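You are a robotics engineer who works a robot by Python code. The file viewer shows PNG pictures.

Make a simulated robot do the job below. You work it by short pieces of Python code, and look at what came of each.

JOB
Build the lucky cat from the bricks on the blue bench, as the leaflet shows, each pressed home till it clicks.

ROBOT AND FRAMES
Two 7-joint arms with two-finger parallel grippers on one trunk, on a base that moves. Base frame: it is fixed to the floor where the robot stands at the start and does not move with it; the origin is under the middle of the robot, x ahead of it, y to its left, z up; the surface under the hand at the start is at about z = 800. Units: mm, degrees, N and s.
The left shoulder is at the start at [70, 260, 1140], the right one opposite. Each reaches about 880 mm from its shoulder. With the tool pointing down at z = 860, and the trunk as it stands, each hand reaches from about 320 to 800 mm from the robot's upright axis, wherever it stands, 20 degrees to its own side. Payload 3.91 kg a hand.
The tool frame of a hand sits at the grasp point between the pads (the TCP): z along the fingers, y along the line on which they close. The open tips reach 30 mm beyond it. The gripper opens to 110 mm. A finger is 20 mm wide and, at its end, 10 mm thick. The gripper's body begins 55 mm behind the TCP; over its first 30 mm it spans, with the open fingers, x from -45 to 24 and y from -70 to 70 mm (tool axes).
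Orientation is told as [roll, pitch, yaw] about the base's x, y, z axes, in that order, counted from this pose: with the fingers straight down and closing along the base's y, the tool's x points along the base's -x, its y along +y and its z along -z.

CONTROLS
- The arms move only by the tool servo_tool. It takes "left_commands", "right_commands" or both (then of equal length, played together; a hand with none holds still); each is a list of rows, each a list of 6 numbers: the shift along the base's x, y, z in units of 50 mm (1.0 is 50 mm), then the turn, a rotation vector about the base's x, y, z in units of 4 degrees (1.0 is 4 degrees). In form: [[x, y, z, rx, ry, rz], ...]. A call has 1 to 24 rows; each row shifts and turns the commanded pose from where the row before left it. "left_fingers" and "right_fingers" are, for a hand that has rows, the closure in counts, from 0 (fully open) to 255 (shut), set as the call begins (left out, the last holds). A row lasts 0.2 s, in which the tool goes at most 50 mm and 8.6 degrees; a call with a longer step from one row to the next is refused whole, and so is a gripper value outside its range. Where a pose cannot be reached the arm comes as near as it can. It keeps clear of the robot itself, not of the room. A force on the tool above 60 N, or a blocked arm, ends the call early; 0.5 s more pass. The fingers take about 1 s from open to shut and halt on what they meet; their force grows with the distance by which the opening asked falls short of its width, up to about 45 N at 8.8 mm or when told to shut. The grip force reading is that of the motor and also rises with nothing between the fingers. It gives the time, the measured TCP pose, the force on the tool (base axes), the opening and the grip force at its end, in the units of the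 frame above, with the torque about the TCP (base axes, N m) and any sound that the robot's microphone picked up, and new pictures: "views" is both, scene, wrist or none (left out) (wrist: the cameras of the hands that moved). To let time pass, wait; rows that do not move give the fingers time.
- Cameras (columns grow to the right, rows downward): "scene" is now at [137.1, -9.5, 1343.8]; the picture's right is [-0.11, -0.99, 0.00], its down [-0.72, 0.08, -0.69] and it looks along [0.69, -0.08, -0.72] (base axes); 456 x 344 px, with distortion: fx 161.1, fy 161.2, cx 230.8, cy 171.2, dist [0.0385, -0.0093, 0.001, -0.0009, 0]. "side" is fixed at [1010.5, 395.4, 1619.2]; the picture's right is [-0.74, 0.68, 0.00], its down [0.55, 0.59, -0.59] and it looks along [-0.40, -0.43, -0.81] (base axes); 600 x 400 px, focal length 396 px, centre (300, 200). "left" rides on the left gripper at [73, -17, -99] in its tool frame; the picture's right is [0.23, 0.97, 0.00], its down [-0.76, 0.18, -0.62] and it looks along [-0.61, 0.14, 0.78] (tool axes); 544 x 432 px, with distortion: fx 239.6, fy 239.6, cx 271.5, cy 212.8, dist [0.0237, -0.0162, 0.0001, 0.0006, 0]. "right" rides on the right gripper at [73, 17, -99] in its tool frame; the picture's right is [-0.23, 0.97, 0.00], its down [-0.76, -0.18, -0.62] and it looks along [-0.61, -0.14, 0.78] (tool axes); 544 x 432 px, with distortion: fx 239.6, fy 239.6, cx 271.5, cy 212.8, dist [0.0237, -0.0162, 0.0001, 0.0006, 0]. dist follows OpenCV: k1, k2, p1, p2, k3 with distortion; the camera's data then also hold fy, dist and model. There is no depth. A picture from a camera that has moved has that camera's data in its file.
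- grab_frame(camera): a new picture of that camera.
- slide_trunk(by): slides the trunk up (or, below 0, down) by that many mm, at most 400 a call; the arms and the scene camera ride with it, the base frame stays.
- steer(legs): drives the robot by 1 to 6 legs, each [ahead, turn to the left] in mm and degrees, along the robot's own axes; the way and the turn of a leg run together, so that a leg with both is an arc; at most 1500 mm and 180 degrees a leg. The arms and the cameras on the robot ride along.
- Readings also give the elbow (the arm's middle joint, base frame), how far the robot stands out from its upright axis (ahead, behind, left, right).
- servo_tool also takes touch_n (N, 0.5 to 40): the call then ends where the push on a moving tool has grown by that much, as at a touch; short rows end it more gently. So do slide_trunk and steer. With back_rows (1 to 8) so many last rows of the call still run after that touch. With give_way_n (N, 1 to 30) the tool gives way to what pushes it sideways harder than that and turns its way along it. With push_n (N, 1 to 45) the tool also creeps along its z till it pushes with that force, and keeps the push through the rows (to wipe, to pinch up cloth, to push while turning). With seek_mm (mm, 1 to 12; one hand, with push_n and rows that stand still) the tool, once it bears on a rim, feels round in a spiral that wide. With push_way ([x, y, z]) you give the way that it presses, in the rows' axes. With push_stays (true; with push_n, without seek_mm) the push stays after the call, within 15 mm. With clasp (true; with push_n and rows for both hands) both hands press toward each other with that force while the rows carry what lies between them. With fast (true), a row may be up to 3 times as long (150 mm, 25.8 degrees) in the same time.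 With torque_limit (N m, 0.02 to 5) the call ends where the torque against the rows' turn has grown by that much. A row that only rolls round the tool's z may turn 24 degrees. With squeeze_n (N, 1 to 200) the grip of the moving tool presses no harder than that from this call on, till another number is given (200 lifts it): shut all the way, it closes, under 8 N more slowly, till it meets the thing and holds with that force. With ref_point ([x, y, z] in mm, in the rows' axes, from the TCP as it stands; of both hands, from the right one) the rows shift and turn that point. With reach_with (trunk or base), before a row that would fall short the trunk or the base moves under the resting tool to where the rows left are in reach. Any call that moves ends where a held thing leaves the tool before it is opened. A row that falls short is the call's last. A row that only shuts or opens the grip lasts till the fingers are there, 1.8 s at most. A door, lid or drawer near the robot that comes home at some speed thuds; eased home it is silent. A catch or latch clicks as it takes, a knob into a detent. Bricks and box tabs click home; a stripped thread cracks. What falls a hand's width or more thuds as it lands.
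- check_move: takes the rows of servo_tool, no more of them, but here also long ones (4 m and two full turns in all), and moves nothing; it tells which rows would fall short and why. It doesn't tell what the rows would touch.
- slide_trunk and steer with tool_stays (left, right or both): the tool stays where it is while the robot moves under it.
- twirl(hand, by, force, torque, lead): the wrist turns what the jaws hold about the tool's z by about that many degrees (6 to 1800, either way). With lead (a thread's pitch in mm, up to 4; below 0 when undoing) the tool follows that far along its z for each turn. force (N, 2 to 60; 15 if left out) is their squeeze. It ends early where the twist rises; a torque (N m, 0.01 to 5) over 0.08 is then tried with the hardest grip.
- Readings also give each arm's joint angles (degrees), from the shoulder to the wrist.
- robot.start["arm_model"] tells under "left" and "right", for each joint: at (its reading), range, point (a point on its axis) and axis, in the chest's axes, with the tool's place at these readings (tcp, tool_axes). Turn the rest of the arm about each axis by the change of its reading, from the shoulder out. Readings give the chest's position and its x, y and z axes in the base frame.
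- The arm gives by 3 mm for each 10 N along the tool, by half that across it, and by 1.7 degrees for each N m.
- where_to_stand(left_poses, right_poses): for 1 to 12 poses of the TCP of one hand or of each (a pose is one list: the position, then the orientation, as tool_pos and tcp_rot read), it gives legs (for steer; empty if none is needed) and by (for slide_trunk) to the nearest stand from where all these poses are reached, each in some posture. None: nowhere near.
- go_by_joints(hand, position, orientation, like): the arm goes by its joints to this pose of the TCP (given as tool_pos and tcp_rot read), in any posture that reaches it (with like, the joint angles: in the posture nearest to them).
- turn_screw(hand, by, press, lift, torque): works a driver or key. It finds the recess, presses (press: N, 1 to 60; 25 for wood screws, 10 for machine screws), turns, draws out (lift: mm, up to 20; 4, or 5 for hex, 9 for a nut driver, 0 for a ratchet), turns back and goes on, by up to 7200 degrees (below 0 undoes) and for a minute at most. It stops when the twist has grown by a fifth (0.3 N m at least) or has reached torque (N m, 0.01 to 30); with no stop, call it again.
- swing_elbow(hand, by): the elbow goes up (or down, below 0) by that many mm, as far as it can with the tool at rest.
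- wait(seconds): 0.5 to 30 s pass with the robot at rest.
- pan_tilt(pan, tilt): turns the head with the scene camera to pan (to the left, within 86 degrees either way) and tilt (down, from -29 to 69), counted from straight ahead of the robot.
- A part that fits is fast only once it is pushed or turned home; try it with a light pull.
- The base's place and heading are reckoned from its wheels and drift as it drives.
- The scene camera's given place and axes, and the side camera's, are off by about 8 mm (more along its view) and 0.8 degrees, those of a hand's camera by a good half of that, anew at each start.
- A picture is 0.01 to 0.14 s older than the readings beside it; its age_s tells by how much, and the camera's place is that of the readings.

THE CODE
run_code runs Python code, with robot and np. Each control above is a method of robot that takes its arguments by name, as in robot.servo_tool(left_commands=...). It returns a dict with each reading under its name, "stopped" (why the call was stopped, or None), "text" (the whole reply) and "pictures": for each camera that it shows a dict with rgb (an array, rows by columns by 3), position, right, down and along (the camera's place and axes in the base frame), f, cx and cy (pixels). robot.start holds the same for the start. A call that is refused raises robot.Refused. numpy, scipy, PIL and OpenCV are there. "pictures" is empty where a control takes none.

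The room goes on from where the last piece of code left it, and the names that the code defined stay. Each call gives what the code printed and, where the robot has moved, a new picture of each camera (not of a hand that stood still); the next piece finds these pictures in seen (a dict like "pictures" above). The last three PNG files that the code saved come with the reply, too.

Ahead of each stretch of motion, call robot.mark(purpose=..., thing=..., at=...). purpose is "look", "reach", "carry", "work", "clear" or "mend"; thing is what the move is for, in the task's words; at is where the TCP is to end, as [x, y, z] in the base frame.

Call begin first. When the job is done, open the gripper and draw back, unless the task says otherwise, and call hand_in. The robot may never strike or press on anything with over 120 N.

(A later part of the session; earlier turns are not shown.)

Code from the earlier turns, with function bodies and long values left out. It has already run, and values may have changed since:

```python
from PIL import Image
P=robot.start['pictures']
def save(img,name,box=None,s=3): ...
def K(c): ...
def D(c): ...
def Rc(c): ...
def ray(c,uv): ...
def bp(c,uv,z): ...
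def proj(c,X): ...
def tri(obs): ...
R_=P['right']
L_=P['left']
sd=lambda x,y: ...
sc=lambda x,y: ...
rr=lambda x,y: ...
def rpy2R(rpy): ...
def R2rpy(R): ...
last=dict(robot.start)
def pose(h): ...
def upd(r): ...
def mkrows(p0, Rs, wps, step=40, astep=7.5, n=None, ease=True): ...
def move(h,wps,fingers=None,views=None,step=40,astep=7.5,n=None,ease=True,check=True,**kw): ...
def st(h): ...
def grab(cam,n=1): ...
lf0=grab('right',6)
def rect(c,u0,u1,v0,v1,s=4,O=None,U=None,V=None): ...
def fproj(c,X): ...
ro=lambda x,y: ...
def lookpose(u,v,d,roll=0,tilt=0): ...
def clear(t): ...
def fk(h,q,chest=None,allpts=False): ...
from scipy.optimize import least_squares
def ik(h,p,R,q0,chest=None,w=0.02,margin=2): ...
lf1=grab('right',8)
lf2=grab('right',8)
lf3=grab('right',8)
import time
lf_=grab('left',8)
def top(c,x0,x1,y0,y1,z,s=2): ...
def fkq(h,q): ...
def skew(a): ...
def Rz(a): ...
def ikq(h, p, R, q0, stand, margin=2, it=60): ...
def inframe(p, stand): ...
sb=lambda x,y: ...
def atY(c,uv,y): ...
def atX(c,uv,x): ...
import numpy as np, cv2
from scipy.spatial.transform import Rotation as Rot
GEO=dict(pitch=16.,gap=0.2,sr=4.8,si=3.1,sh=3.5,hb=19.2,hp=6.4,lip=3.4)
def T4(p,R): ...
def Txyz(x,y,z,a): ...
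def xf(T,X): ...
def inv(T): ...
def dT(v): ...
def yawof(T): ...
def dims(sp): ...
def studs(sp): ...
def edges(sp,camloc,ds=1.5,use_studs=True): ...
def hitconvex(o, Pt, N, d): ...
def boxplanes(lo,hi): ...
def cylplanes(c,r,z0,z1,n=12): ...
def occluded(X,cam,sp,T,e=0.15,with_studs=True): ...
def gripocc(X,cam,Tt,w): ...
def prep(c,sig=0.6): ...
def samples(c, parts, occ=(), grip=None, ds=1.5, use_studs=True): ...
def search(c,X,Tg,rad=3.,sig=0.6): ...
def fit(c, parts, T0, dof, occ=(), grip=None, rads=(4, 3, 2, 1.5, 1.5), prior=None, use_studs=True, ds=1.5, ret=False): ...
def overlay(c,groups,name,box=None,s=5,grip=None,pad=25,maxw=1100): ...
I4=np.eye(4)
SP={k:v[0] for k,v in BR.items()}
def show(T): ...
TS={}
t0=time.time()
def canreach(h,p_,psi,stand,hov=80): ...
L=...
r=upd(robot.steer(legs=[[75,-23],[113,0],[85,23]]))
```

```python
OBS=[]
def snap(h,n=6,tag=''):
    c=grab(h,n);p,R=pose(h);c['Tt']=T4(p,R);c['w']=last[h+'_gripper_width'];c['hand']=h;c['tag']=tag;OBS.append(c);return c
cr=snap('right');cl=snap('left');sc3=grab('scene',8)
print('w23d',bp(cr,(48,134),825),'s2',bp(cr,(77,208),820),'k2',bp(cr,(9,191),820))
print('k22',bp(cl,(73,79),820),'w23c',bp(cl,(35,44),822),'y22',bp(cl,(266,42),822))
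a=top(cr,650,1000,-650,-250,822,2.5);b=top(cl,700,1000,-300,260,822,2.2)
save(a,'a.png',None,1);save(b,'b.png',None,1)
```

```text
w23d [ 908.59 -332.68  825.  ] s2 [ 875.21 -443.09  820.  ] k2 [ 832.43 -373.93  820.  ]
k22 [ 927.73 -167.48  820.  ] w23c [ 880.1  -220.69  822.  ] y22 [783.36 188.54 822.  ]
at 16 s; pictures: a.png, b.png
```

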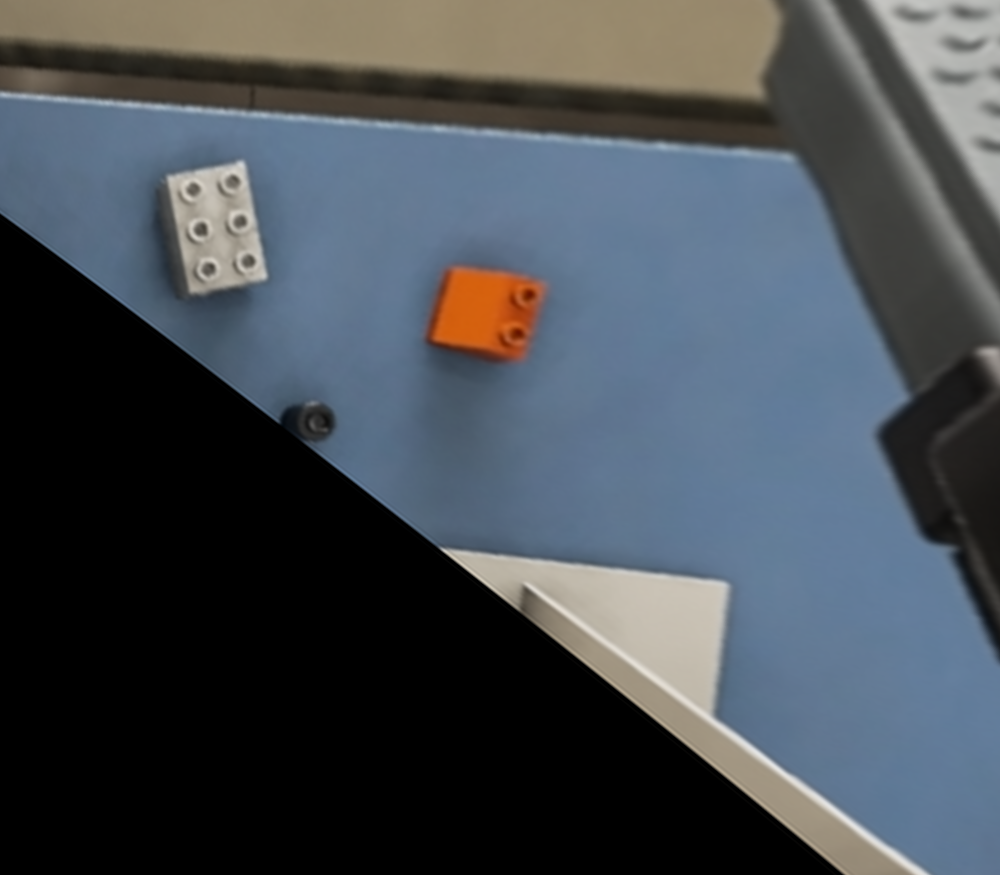

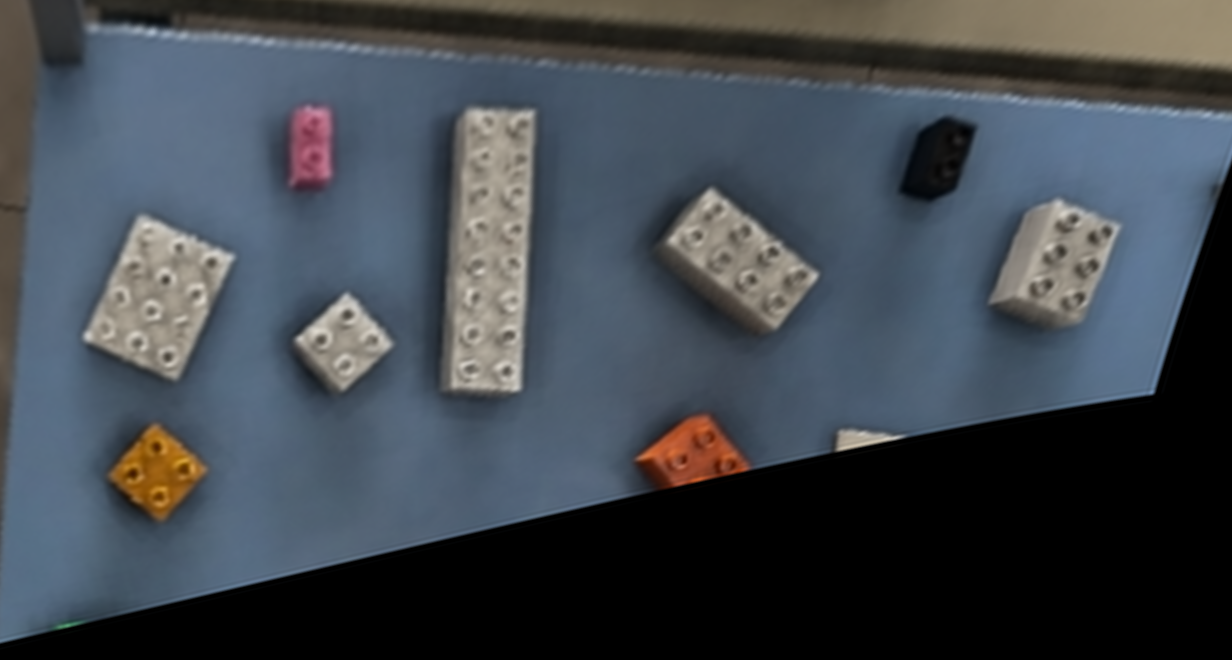

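```python
SP['w23d']=(3,2,'b');TS['w23d']=Txyz(906,-332,808,11);SP['s2']=(2,2,'s');TS['s2']=Txyz(873,-442,808,77);SP['k12']=(2,1,'b');TS['k12']=Txyz(928,-167,808,-22)
def Rd(psi): return rpy2R([0,0,psi])
def cnt(w): return float(np.clip(255*(1-w/110.),0,255))
def rows2(W,step=40,astep=7.5):
    n=max(len(mkrows(*pose(h),W[h],step,astep)) for h in W)
    return {h:mkrows(*pose(h),W[h],step,astep,n=n) for h in W},n
def move2(W,fingers={},step=40,astep=7.5,dry=False,**kw):
    rw,n=rows2(W,step,astep);r=None
    for i in range(0,n,24):
        a={h+'_commands':rw[h][i:i+24] for h in W}
        t=robot.check_move(**a)['text']
        if dry: print(n,t);return
        if 'every row is in reach' not in t: print('CHECK:',t);raise RuntimeError('reach')
        for h in fingers: a[h+'_fingers']=int(round(fingers[h]))
        r=upd(robot.servo_tool(**a,**kw))
        if r['stopped']: print('STOPPED',r['stopped']);break
    return r
WR=[([700,-240,1180],rpy2R([25,-4,-87])),([545,-120,1040],rpy2R([5,0,-82])),([465,-18,930],Rd(-81.3))]
WL=[([784,187,950],Rd(-131))]
move2({'right':WR,'left':WL},dry=True)
```

```text
19 every row is in reach
at 16 s; pictures: scene, side
```

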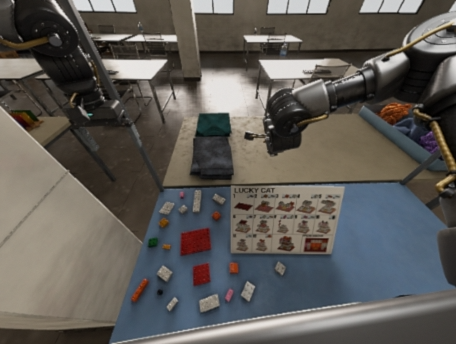

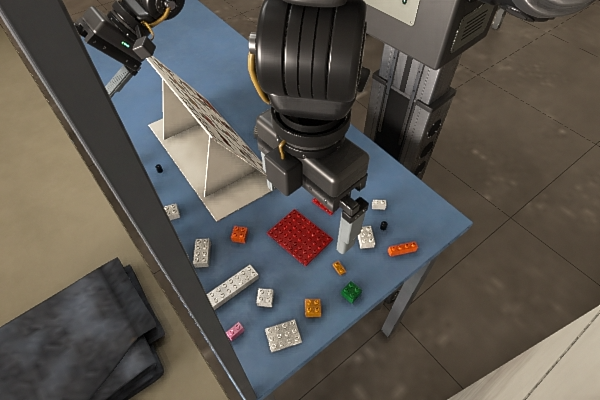

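```python
robot.mark(purpose='reach',thing='white 2x4 brick (step 2)',at=[465.,-18.,840.])
r=move2({'right':WR},fingers={'right':cnt(52)});st('right');print(last['right_elbow'],last['chest position'])
c=snap('right',tag='hover w24a')
grip=(c['Tt'],c['w'])
G=[]
for k in ['w24a','p1','w23a','r44','s1','w22a','base']:
    T,inf=fit(c,[(SP[k],I4)],TS[k],[0,1,5],grip=grip,rads=(10,8,6,4,3,2,1.5))
    print(k,show(T),show(T)-show(TS[k]),inf)
    G.append((SP[k],T))
overlay(c,[G],'a.png',grip=grip,box=(0,0,544,290),s=2.5,maxw=1400);
```

```text
right t 19.5 pos [463.2, -19.4, 929.5] rot [-0.2, 0.1, -81.4] F [-1.1, 0.4, 0.6] M [-0.05, -0.01, 0.0] w 52.2 gf 0.0 q [73.0, -23.5, -111.2, 115.6, -83.7, -20.2, -47.7]
[645.2, -161.6, 1226.9] [258.8, -78.0, 1335.7]
w24a [472.15 -19.76 808.   -82.57] [ 6.88 -1.84  0.   -1.25] {'n': 306, 'rms': 0.4469948450814734, 'sd': array([0.12, 0.12, 0.34]), 'inl': 0.44462861777151896}
p1 [483.89 -87.54 808.   -40.62] [4.78 1.03 0.   0.29] {'n': 147, 'rms': 0.4094022295149514, 'sd': array([0.26, 0.22, 0.86]), 'inl': 0.44790711125105975}
w23a [ 487.53 -153.14  808.    -37.09] [ 5.54  2.54  0.   -0.91] {'n': 118, 'rms': 0.3347820056637945, 'sd': array([0.29, 0.38, 1.1 ]), 'inl': 0.46872253409760484}
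r44 [558.56   7.14 808.     4.55] [ 1.28 -5.42  0.    0.15] {'n': 492, 'rms': 0.4592224661282953, 'sd': array([0.09, 0.09, 0.21]), 'inl': 0.40187562385769704}
s1 [ 557.91 -116.38  808.    -92.23] [0. 0. 0. 0.] {'n': 0, 'rms': 9, 'sd': array([9., 9., 9.]), 'inl': 0}
w22a [ 536.26 -291.37  808.     45.24] [0. 0. 0. 0.] {'n': 0, 'rms': 9, 'sd': array([9., 9., 9.]), 'inl': 0}
base [682.51  34.45 808.   -86.06] [-2.38 -4.56  0.   -0.44] {'n': 355, 'rms': 0.3655278602127118, 'sd': array([0.14, 0.12, 0.2 ]), 'inl': 0.5436176193487343}
at 20 s; pictures: scene, right, side, a.png
```

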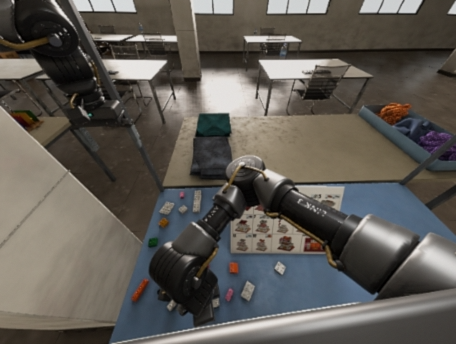

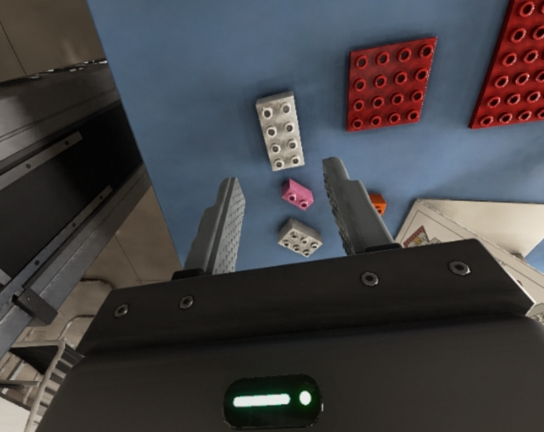

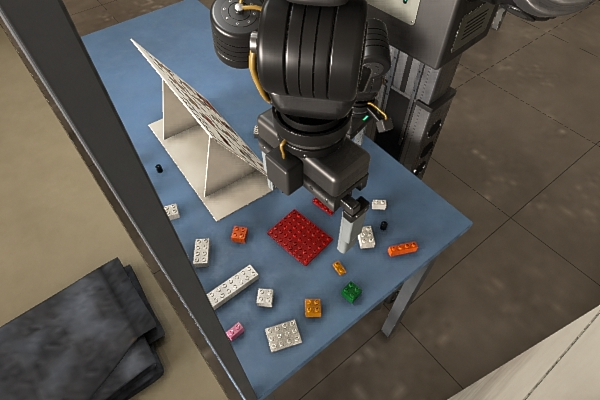

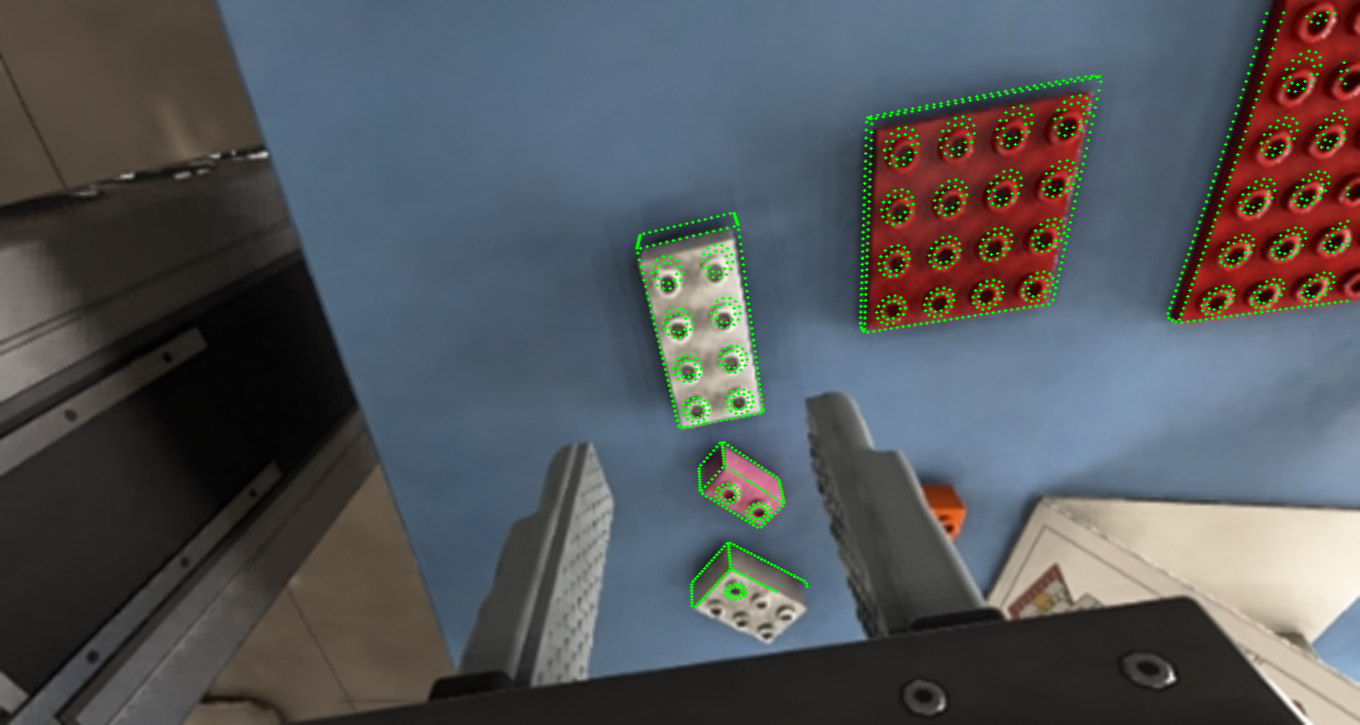

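```python
def showT(T): return np.r_[T[:3,3],Rot.from_matrix(T[:3,:3]).as_euler('xyz',degrees=True)].round(2)
def lower(c,T,z):
    p=np.array(c['position']);q=T[:3,3]+[0,0,8];T=T.copy();T[:3,3]=p+(q-p)*(z+8-p[2])/(q[2]-p[2])-[0,0,8];return T
names=['w24a','p1','w23a','r44','base'];G0=dict(zip(['w24a','p1','w23a','r44','s1','w22a','base'],[g[1] for g in G]))
G=[];F={}
for k in names:
    T=lower(c,G0[k],797);T[:3,3]+=T[:3,:3]@np.zeros(3)
    T,inf=fit(c,[(SP[k],I4)],T,[0,1,2,5],grip=grip,rads=(6,4,4,3,2,1.5,1.5))
    print(k,showT(T),inf);F[k]=T
    T6,inf=fit(c,[(SP[k],I4)],T,range(6),grip=grip,rads=(2,1.5,1.5))
    print('   ',showT(T6),inf)
    G.append((SP[k],T))
overlay(c,[G],'a.png',grip=grip,box=(240,0,544,190),s=4.5,maxw=1400);
save(c,'b.png',(240,20,450,190),6)
```

```text
w24a [472.16 -26.09 796.75   0.     0.   -81.4 ] {'n': 352, 'rms': 0.27063829790981697, 'sd': array([0.24, 0.09, 0.71, 0.23]), 'inl': 0.8164659159329867}
    [472.31 -25.64 797.28   0.61   0.75 -81.38] {'n': 354, 'rms': 0.26268490397189703, 'sd': array([0.46, 0.37, 0.82, 1.12, 0.69, 0.24]), 'inl': 0.8132531331271722}
p1 [485.45 -97.21 794.81   0.     0.   -37.48] {'n': 162, 'rms': 0.25870642046958114, 'sd': array([1.15, 1.2 , 2.33, 0.89]), 'inl': 0.6977361455605721}
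    [485.88 -97.9  793.76   1.36  -0.88 -37.19] {'n': 159, 'rms': 0.23481042076968084, 'sd': array([1.36, 1.36, 2.45, 1.6 , 1.44, 1.05]), 'inl': 0.7117697737283176}
w23a [ 489.19 -191.82  764.59    0.      0.    -37.03] {'n': 151, 'rms': 0.2772317025473665, 'sd': array([3.42, 4.09, 5.94, 0.98]), 'inl': 0.6584142356273263}
    [ 489.03 -195.18  759.58    1.35    1.79  -37.41] {'n': 153, 'rms': 0.24504156631161927, 'sd': array([3.18, 3.74, 5.27, 1.58, 1.77, 1.24]), 'inl': 0.6617123895136027}
r44 [563.86   2.59 795.02   0.     0.     4.26] {'n': 617, 'rms': 0.39262210541257553, 'sd': array([0.19, 0.13, 0.46, 0.17]), 'inl': 0.6127765547575934}
    [563.32   3.06 796.66   1.43   0.14   4.39] {'n': 612, 'rms': 0.3622160922297484, 'sd': array([0.29, 0.21, 0.62, 0.53, 0.51, 0.19]), 'inl': 0.6887414913161907}
base [723.49  17.11 755.49   0.     0.   -86.01] {'n': 426, 'rms': 0.3129848671475901, 'sd': array([0.37, 0.78, 0.99, 0.16]), 'inl': 0.5043856337957583}
    [723.32  17.06 755.1   -0.66  -0.56 -86.4 ] {'n': 424, 'rms': 0.3115715215582702, 'sd': array([0.58, 1.35, 1.5 , 0.65, 0.56, 0.4 ]), 'inl': 0.5036302306167599}
at 20 s; pictures: a.png, b.png
```

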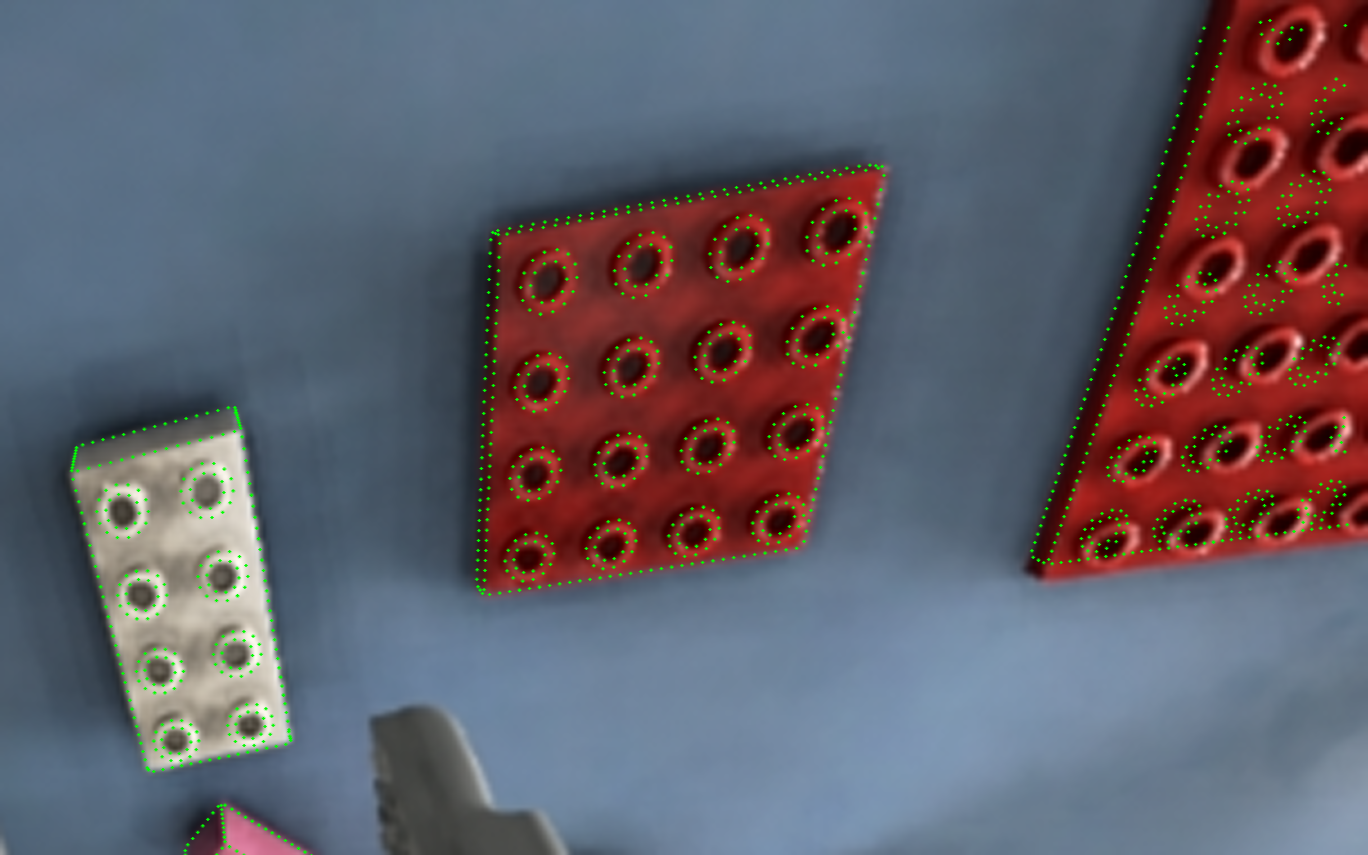

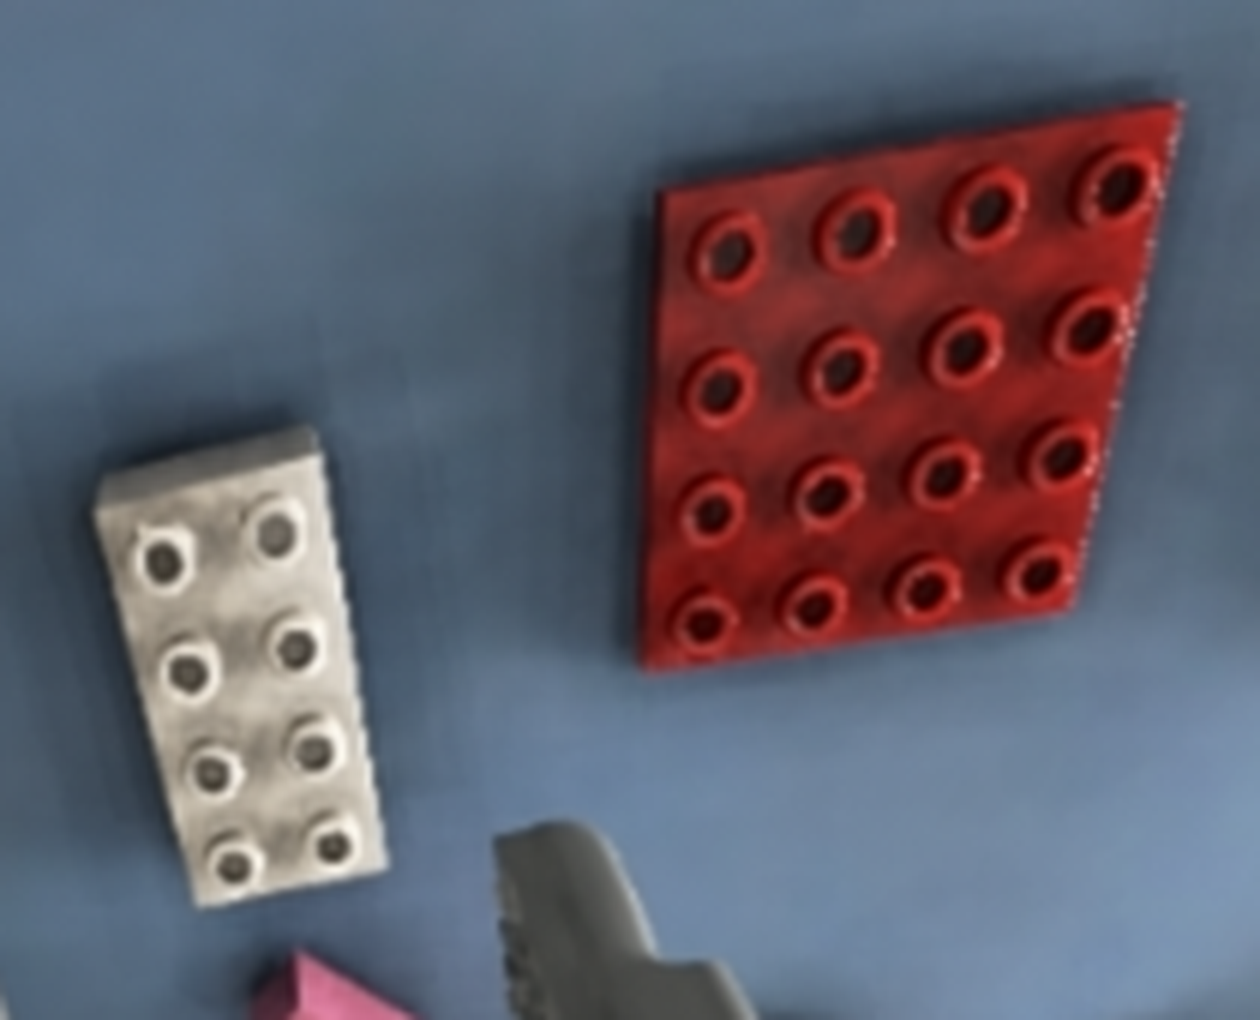

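```python
def toolcam(c):
    d=dict(c);Ti=inv(c['Tt']);d['position']=xf(Ti,c['position'])
    for k in('right','down','along'): d[k]=Ti[:3,:3]@np.array(c[k])
    return d
def fingerpic(c,box,s=10):
    tc=toolcam(c);w=c['w']
    im=cv2.resize(c['rgb'][box[1]:box[3],box[0]:box[2]],None,fx=s,fy=s,interpolation=cv2.INTER_CUBIC)
    for sy in(-1,1):
        for x in(-10,0,10):
            for z in(30,20,10,0):
                u=(fproj(tc,np.array([x,sy*w/2,z]))-box[:2]+.5)*s
                cv2.circle(im,(int(u[0]),int(u[1])),2,(255,0,0),-1)
    return im
print(toolcam(c)['position'],toolcam(cr)['position'],toolcam(cl)['position'])
Image.fromarray(np.hstack([fingerpic(c,(195,165,265,265)),fingerpic(c,(305,145,375,245))])).save('a.png')
Image.fromarray(np.hstack([fingerpic(cr,(150,175,220,275)),fingerpic(cr,(360,135,430,235))])).save('b.png')
```

```text
[ 73.3   17.69 -99.33] [ 72.85  16.39 -98.68] [ 72.6  -14.77 -99.17]
at 20 s; pictures: a.png, b.png
```

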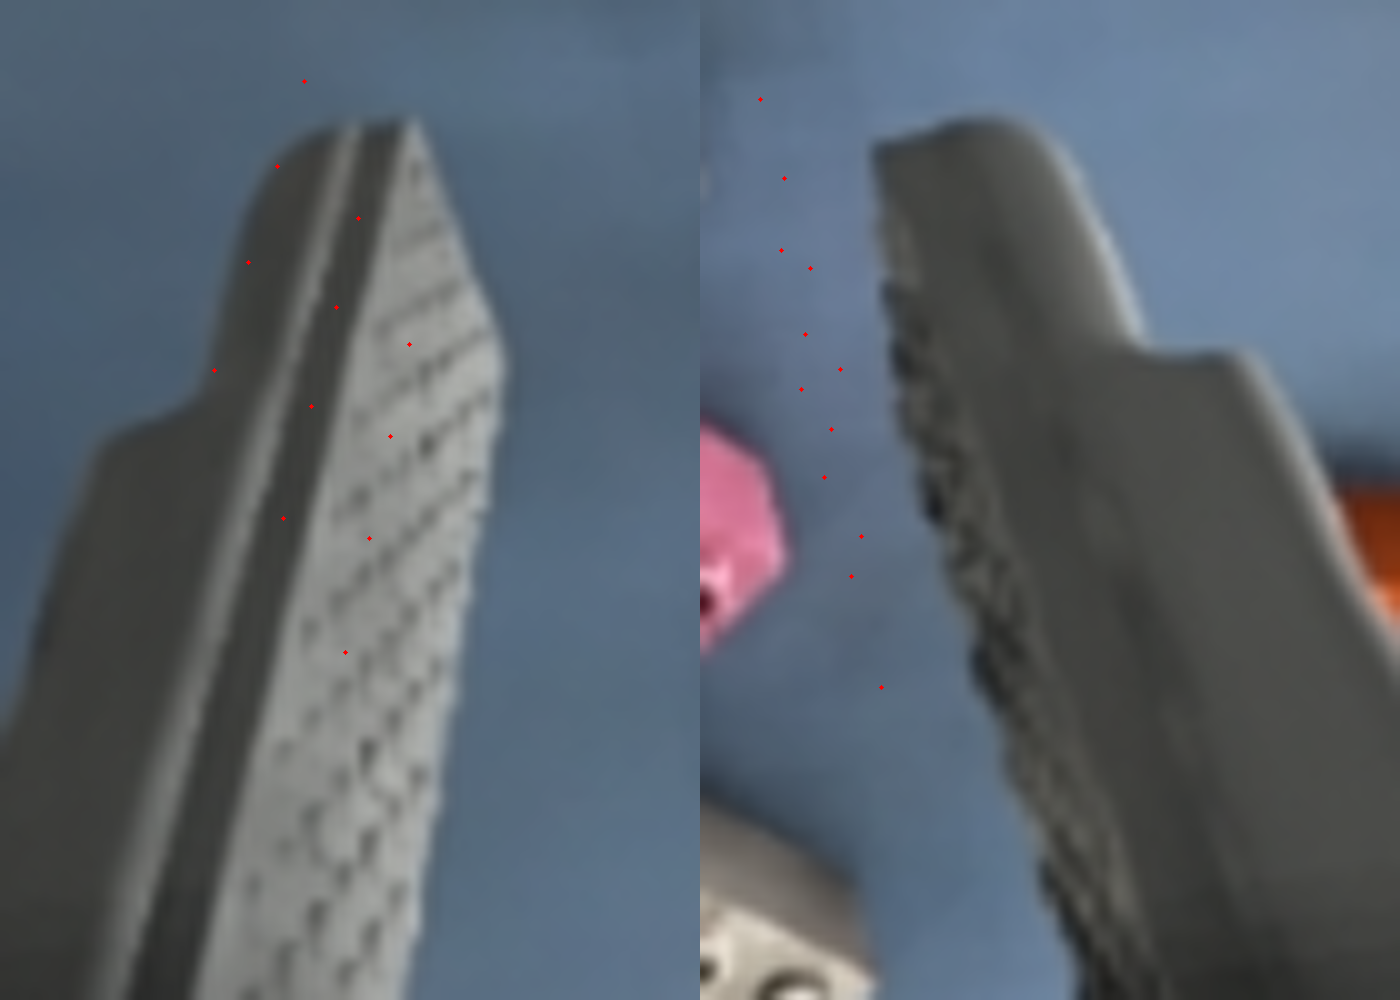

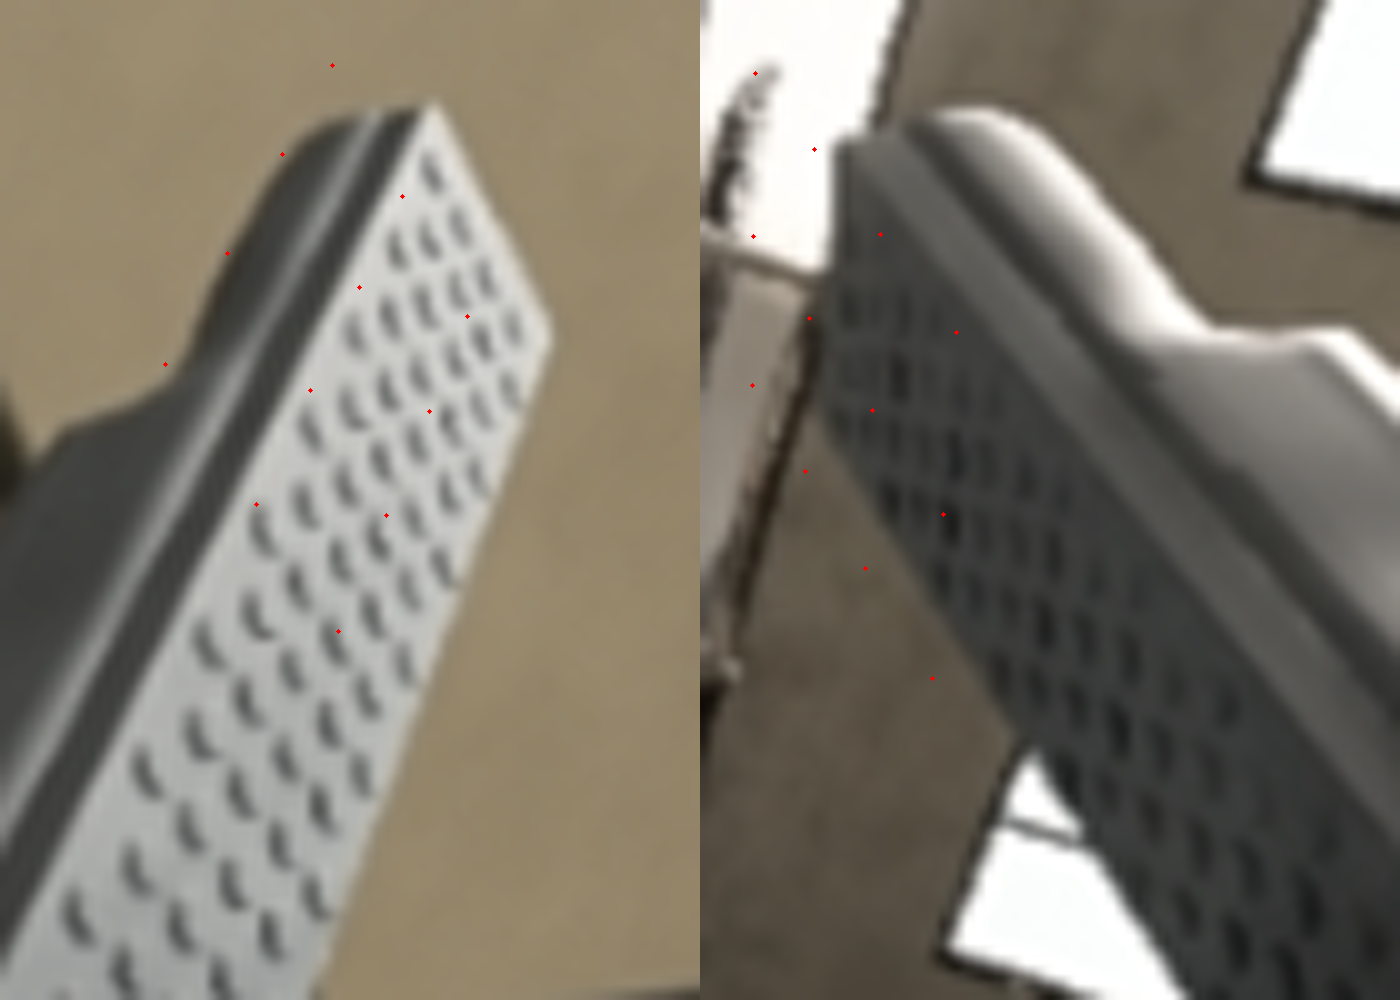

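```python
print(L_['position'],lf_['position'],R_['position'])
def Tcam(c): 
    R=Rc(c).T;U,_,Vt=np.linalg.svd(R);return T4(c['position'],U@Vt)
def withT(c,T):
    d=dict(c);d['position']=T[:3,3].copy();d['right'],d['down'],d['along']=T[:3,0].copy(),T[:3,1].copy(),T[:3,2].copy();return d
def nominal(h):
    s=1 if h=='right' else -1
    Ts=[inv(o['Tt'])@Tcam(o) for o in OBS if o['hand']==h]+[inv(T4(robot.start[h+'_tool_pos'],rpy2R(robot.start[h+'_tcp_rot'])))@Tcam(P[h])]
    R=Rot.from_matrix(np.array([t[:3,:3] for t in Ts])).mean().as_matrix()
    print(np.array([t[:3,3] for t in Ts]),[np.degrees(Rot.from_matrix(t[:3,:3]@R.T).as_rotvec()).round(3) for t in Ts])
    return T4([73,17*s,-99],R)
NOM={h:nominal(h) for h in('left','right')}
def padedges(w,a):
    X=[];Tg=[]
    for sy in(-1,1):
        for x in np.linspace(-a+1.5,a-1.5,10): X.append([x,sy*w/2,30]);Tg.append([1,0,0])
        for z in np.linspace(28,-25,24):
            for x in(-a,a): X.append([x,sy*w/2,z]);Tg.append([0,0,1])
    return np.array(X,float),np.array(Tg,float)
def he(h,v): 
    T=NOM[h].copy();T[:3,3]+=v[:3];T[:3,:3]=Rot.from_rotvec(np.radians(v[3:6])).as_matrix()@T[:3,:3];return T
pts=[(52.2,-1,1,(235.8,176.2)),(52.2,-1,-1,(245,199)),(52.2,1,1,(321.8,159)),(109.7,-1,1,(193,184.3)),(109.7,-1,-1,(205,207.8)),(109.7,1,1,(373.3,148.3)),(109.7,1,-1,(371.5,176))]
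def f(v):
    cc=withT(c,he('right',v))
    return np.r_[np.concatenate([fproj(cc,np.array([sx*v[6],sy*(w/2+v[7]),30]))-uv for w,sy,sx,uv in pts])/.5,v[:3]/4,v[3:6]/.5,v[7]/.5]
s=least_squares(f,np.r_[np.zeros(6),10,0]);print(s.x,s.fun[:14]*.5)
vR=s.x.copy()
Image.fromarray(np.hstack([fingerpic(cl,(125,135,195,235)),fingerpic(cl,(340,175,410,275))])).save('a.png')
```

```text
[ 493.   269.6 1153.7] [ 492.9  269.7 1153.5] [ 298.1  -96.3 1220.3]
[[ 72.6  -14.77 -99.17]
 [ 72.3  -15.8  -98.4 ]] [array([-0.01,  0.  ,  0.04]), array([ 0.01, -0.  , -0.04])]
[[ 72.85  16.39 -98.68]
 [ 73.3   17.69 -99.33]
 [ 71.7   16.33 -98.33]] [array([ 0.04, -0.06,  0.04]), array([ 0.02,  0.04, -0.06]), array([-0.07,  0.02,  0.02])]
[ 4.06 -4.35 -0.89  0.47 -0.03 -0.22  9.21  0.17] [ 0.47 -0.18 -0.04  0.72 -0.07 -0.32  0.08  0.4  -0.46 -0.57 -0.4  -0.09  0.36  0.04]
at 20 s; pictures: a.png
```

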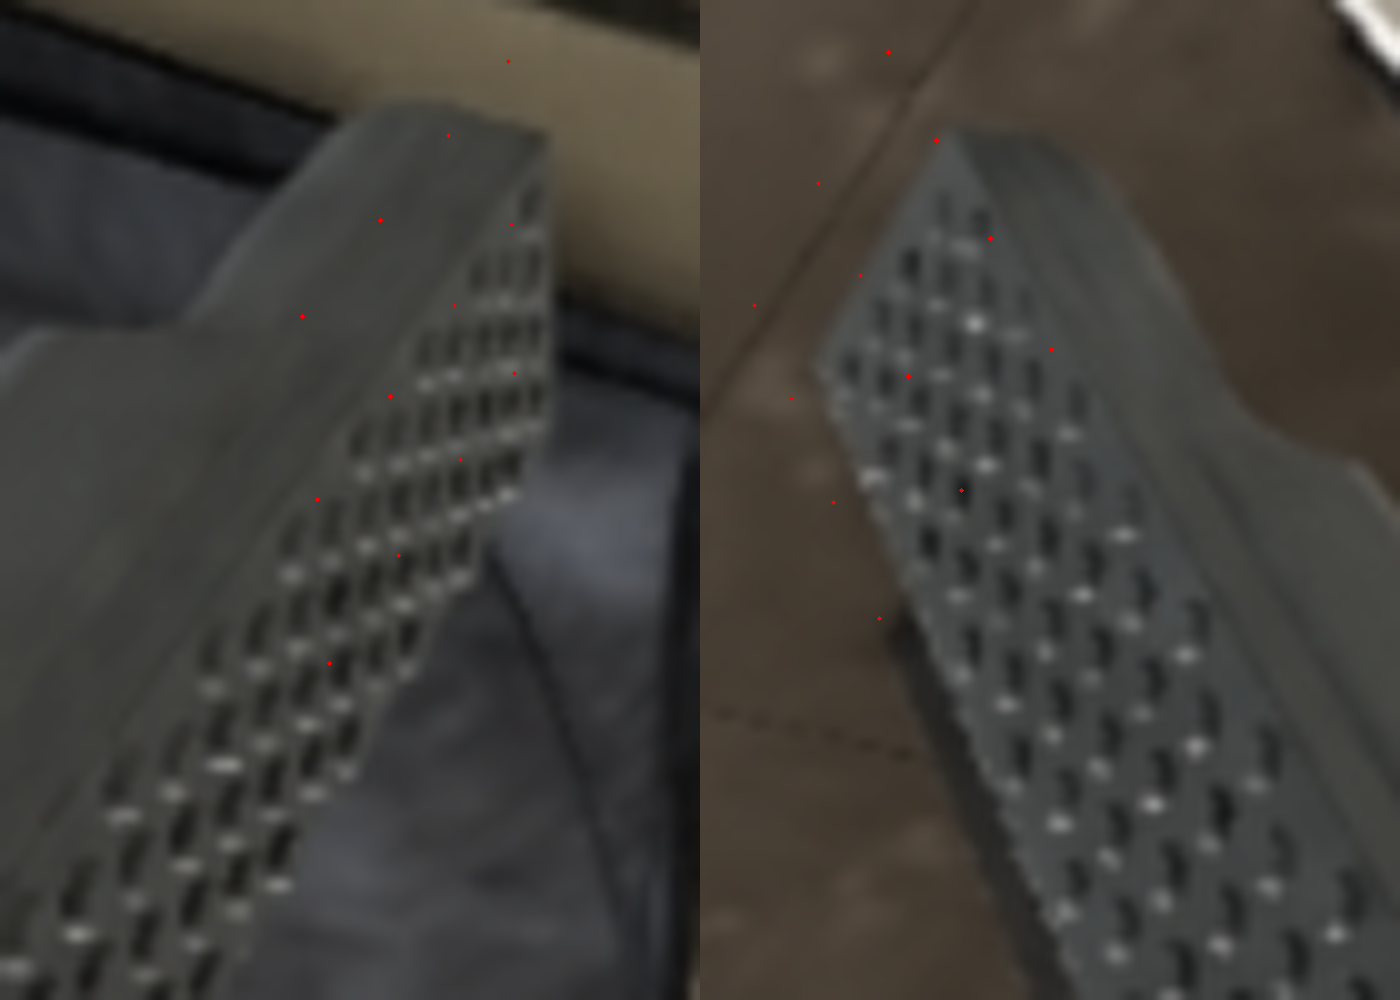

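```python
ptsL=[(109.9,-1,1,(179.3,148)),(109.9,-1,-1,(179.3,177)),(109.9,1,1,(364,187.5)),(109.9,1,-1,(351,210.7))]
def f(v):
    cc=withT(cl,he('left',v))
    return np.r_[np.concatenate([fproj(cc,np.array([sx*v[6],sy*(w/2+v[7]),30]))-uv for w,sy,sx,uv in ptsL])/.5,v[:3]/4,v[3:6]/.5,(v[7]-.1)/.3,(v[6]-9.3)/.3]
s=least_squares(f,np.r_[np.zeros(6),10,0]);print(s.x,s.fun[:8]*.5);vL=s.x.copy()
def padmeas(c,h,v,rad=2):
    cc=withT(c,he(h,v));X,Tg=padedges(c['w']+2*v[7],v[6])
    uv=fproj(cc,X);ok=~hitconvex(cc['position'],X,*boxplanes([-50,-80,-140],[27,80,-52]))
    X1,_=padedges(c['w'],1.);S_=np.c_[np.where(Tg[:,2]>0,np.sign(X[:,0]),X[:,0]/v[6]),np.sign(X[:,1]),X[:,2]]
    m,n,w=search(cc,X[ok],Tg[ok],rad);return S_[ok],m,n,w
def padres(c,h,v,ms):
    S_,m,n,w=ms;X=np.c_[S_[:,0]*v[6],S_[:,1]*(c['w']/2+v[7]),S_[:,2]]
    return ((fproj(withT(c,he(h,v)),X)-m)*n).sum(1)*np.sqrt(w)
for o in(lf0,lf1,lf2,lf3): o['w']=109.7
lf_['w']=109.9
for h,v,cs in(('right',vR,[c,cr,lf0,lf1,lf2,lf3]),('left',vL,[cl,lf_])):
    for rad in(2,1.5,1.5):
        MS=[padmeas(o,h,v,rad) for o in cs]
        def f(v): return np.r_[np.concatenate([padres(o,h,v,ms)/(.4*3*(2.2 if (o['w']>100 and h=='right') else 1)) for o,ms in zip(cs,MS)]),v[:3]/4,v[3:6]/.5,v[7]/.3]
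        s=least_squares(f,v,loss='soft_l1',f_scale=.4);v=s.x
    print(h,v,np.sqrt(np.diag(np.linalg.inv(s.jac.T@s.jac))),[np.median(np.abs(padres(o,h,v,ms))).round(2) for o,ms in zip(cs,MS)])
    if h=='right': vR=v
    else: vL=v
```

```text
[ 0.61 -1.03  3.79  0.12  0.12 -0.11  9.29  0.14] [-0.06  0.05  0.09 -0.03  0.03 -0.06 -0.07  0.01]
right [ 4.33 -3.67 -0.83  0.53 -0.16  0.07  9.77  0.21] [0.75 0.57 0.85 0.18 0.38 0.2  0.13 0.19] [np.float64(0.3), np.float64(0.18), np.float64(0.32), np.float64(0.16), np.float64(0.13), np.float64(0.17)]
left [ 1.08 -1.15  4.25  0.12 -0.18 -0.14  9.31  0.01] [0.84 1.05 0.95 0.26 0.41 0.35 0.14 0.3 ] [np.float64(0.22), np.float64(0.16)]
at 20 s; pictures: none, as the robot has not moved
```

```python
HE={'right':vR[:6].copy(),'left':vL[:6].copy()}
GEO.update(sh=4.3,si=2.8)
def fixcam(c,src='cam'):
    h=c['hand']
    if 'Traw' not in c: c['Traw']=Tcam(c)
    Te=c['Traw']@inv(NOM[h]) if src=='cam' else c['Tt']
    d=withT(c,Te@he(h,HE[h]));d['Te']=Te;d['grip']=(Te,c['w']);return d
def carry(c0,c1,T): # same pose in the camera frame, other camera placement
    return Tcam(c1)@inv(Tcam(c0))@T
def level(T): return Txyz(*T[:3,3],yawof(T))
cc=fixcam(c);print(showT(cc['Te']),showT(c['Tt']))
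F['base']=Txyz(690,29,796,-86);F['w23a']=Txyz(489,-163,796,-37)
G=[]
for k in names:
    T=level(carry(c,cc,F[k]))
    T,inf=fit(cc,[(SP[k],I4)],T,[0,1,5],grip=cc['grip'],rads=(5,4,3))
    T,inf=fit(cc,[(SP[k],I4)],T,[0,1,2,5],grip=cc['grip'],rads=(3,2,1.5,1.5))
    print(k,showT(T),inf);G.append((SP[k],T))
    T6,inf=fit(cc,[(SP[k],I4)],T,range(6),grip=cc['grip'],rads=(2,1.5,1.5));print('   ',showT(T6),inf['rms'])
overlay(cc,[G],'a.png',grip=cc['grip'],box=(240,0,544,190),s=4.5,maxw=1400);
```

```text
[ 463.86  -18.95  929.79 -179.78   -0.14   98.66] [ 463.2  -19.4  929.5 -179.8   -0.1   98.6]
w24a [465.91 -23.22 797.83   0.     0.   -81.45] {'n': 355, 'rms': 0.22585789515195154, 'sd': array([0.24, 0.09, 0.68, 0.22]), 'inl': 0.9027541817861329}
    [465.88 -23.13 797.95  -0.07   0.17 -81.46] 0.22285345167348095
p1 [479.09 -94.61 795.95   0.     0.   -37.47] {'n': 162, 'rms': 0.2408124038069477, 'sd': array([1.12, 1.21, 2.29, 0.89]), 'inl': 0.7239869788151095}
    [479.32 -95.12 795.37   0.32  -0.72 -37.24] 0.22901234129361145
w23a [ 481.64 -163.19  795.42    0.      0.    -36.98] {'n': 211, 'rms': 0.293266357354083, 'sd': array([1.49, 1.81, 2.48, 0.72]), 'inl': 0.6621010727986856}
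    [ 481.36 -164.25  795.58   -2.44   -0.85  -37.08] 0.25467483295852616
r44 [557.39   5.34 795.78   0.     0.     4.2 ] {'n': 619, 'rms': 0.29352956217157755, 'sd': array([0.17, 0.12, 0.43, 0.15]), 'inl': 0.8064157608475081}
    [557.22   5.51 796.18   0.65   0.07   4.3 ] 0.27298044746835187
base [748.56  -4.93 707.04   0.     0.   -85.84] {'n': 555, 'rms': 0.34804577329977265, 'sd': array([0.37, 0.72, 0.93, 0.15]), 'inl': 0.41138396637862584}
    [749.75  -5.3  705.98   0.54  -0.06 -85.83] 0.3516304047560823
at 20 s; pictures: a.png
```

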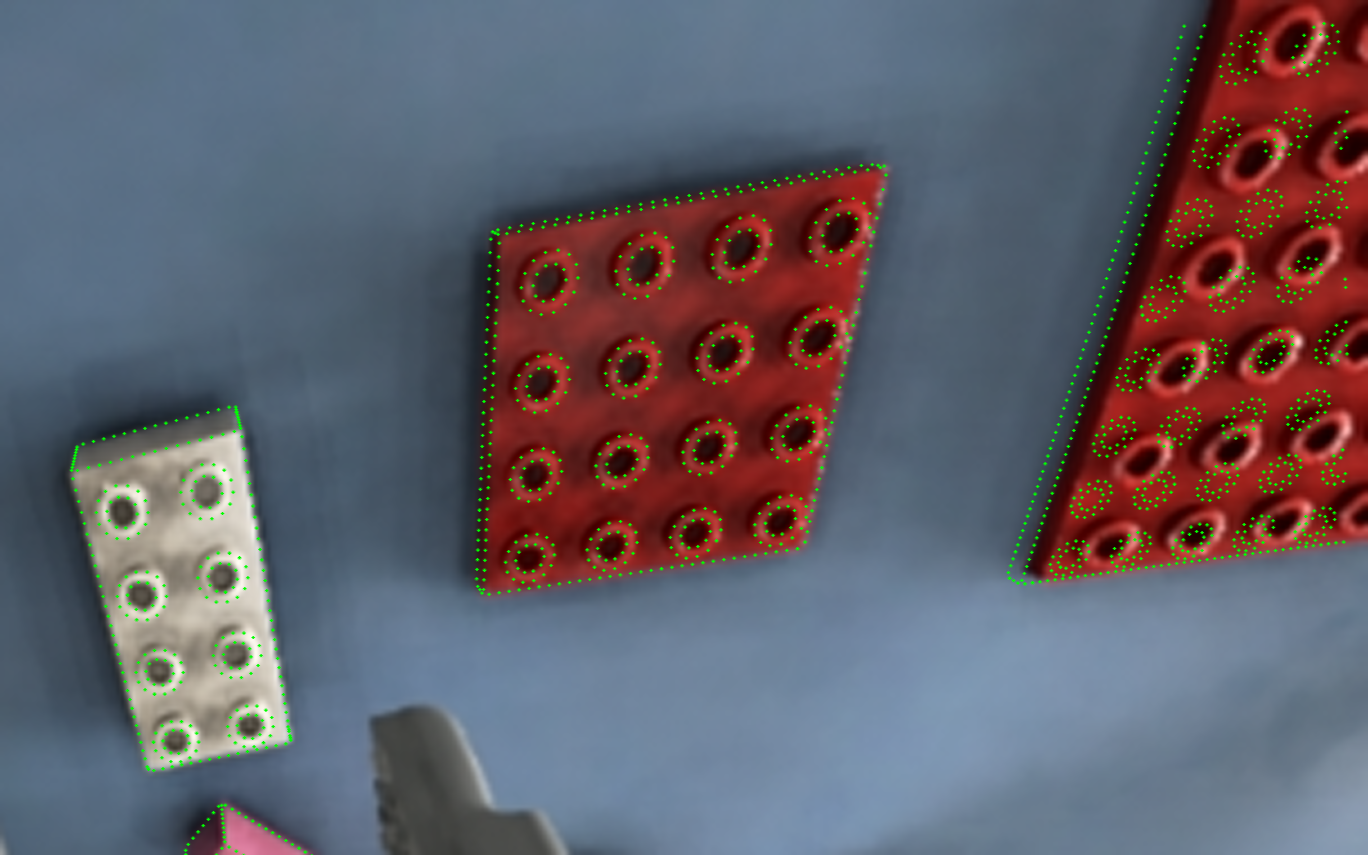

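```python
ZT=796.5
TB={k:Txyz(TS[k][0,3],TS[k][1,3]-6,ZT,yawof(TS[k])) for k in TS}
for k,g in zip(names[:4],G): TB[k]=g[1]
def setpose(cc):
    h=cc['hand'];last[h+'_tool_pos']=list(cc['Te'][:3,3]);last[h+'_tcp_rot']=list(R2rpy(cc['Te'][:3,:3]))
setpose(cc)
robot.mark(purpose='reach',thing='white 2x4 brick (step 2)',at=[465.9,-23.2,835.5])
r=move('right',[([465.9,-23.2,870],Rd(-81.45)),([465.9,-23.2,835.5],Rd(-81.45))],step=25);st('right')
c2=fixcam(snap('right',tag='at w24a'));print(showT(c2['Te']))
G=[]
for k in ['w24a','r44','p1']:
    T,inf=fit(c2,[(SP[k],I4)],TB[k],[0,1,5],grip=c2['grip'],rads=(5,4,3))
    T,inf=fit(c2,[(SP[k],I4)],T,[0,1,2,5],grip=c2['grip'],rads=(3,2,1.5,1.5))
    print(k,showT(T),inf);G.append((SP[k],T))
print(showT(inv(c2['Te'])@G[0][1]))
overlay(c2,[G],'a.png',grip=c2['grip'],box=(200,70,480,280),s=4.5,maxw=1400);
```

```text
right t 20.9 pos [465.4, -24.9, 835.6] rot [0.3, -0.1, -81.4] F [1.1, 1.1, 0.2] M [0.04, -0.01, 0.02] w 52.2 gf 0.0 q [62.8, -20.5, -121.8, 102.1, -74.6, -29.5, -62.7]
[466.53 -23.04 835.55 179.67   0.12  98.62]
w24a [460.74 -24.41 800.21   0.     0.   -96.03] {'n': 27, 'rms': 0.3984920251212196, 'sd': array([1.27, 0.29, 1.59, 1.07]), 'inl': 0.04394370462524436}
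r44 [557.78   6.25 796.92   0.     0.     4.12] {'n': 545, 'rms': 0.2851362311845516, 'sd': array([0.12, 0.08, 0.19, 0.1 ]), 'inl': 0.8158993057106836}
p1 [479.59 -94.18 796.32   0.     0.   -37.79] {'n': 37, 'rms': 0.09434418831682113, 'sd': array([ 5.86,  7.72, 10.18,  2.27]), 'inl': 0.8976773329540693}
[  -0.42   -6.13   35.31  179.65   -0.03 -165.36]
at 21 s; pictures: scene, right, side, a.png
```

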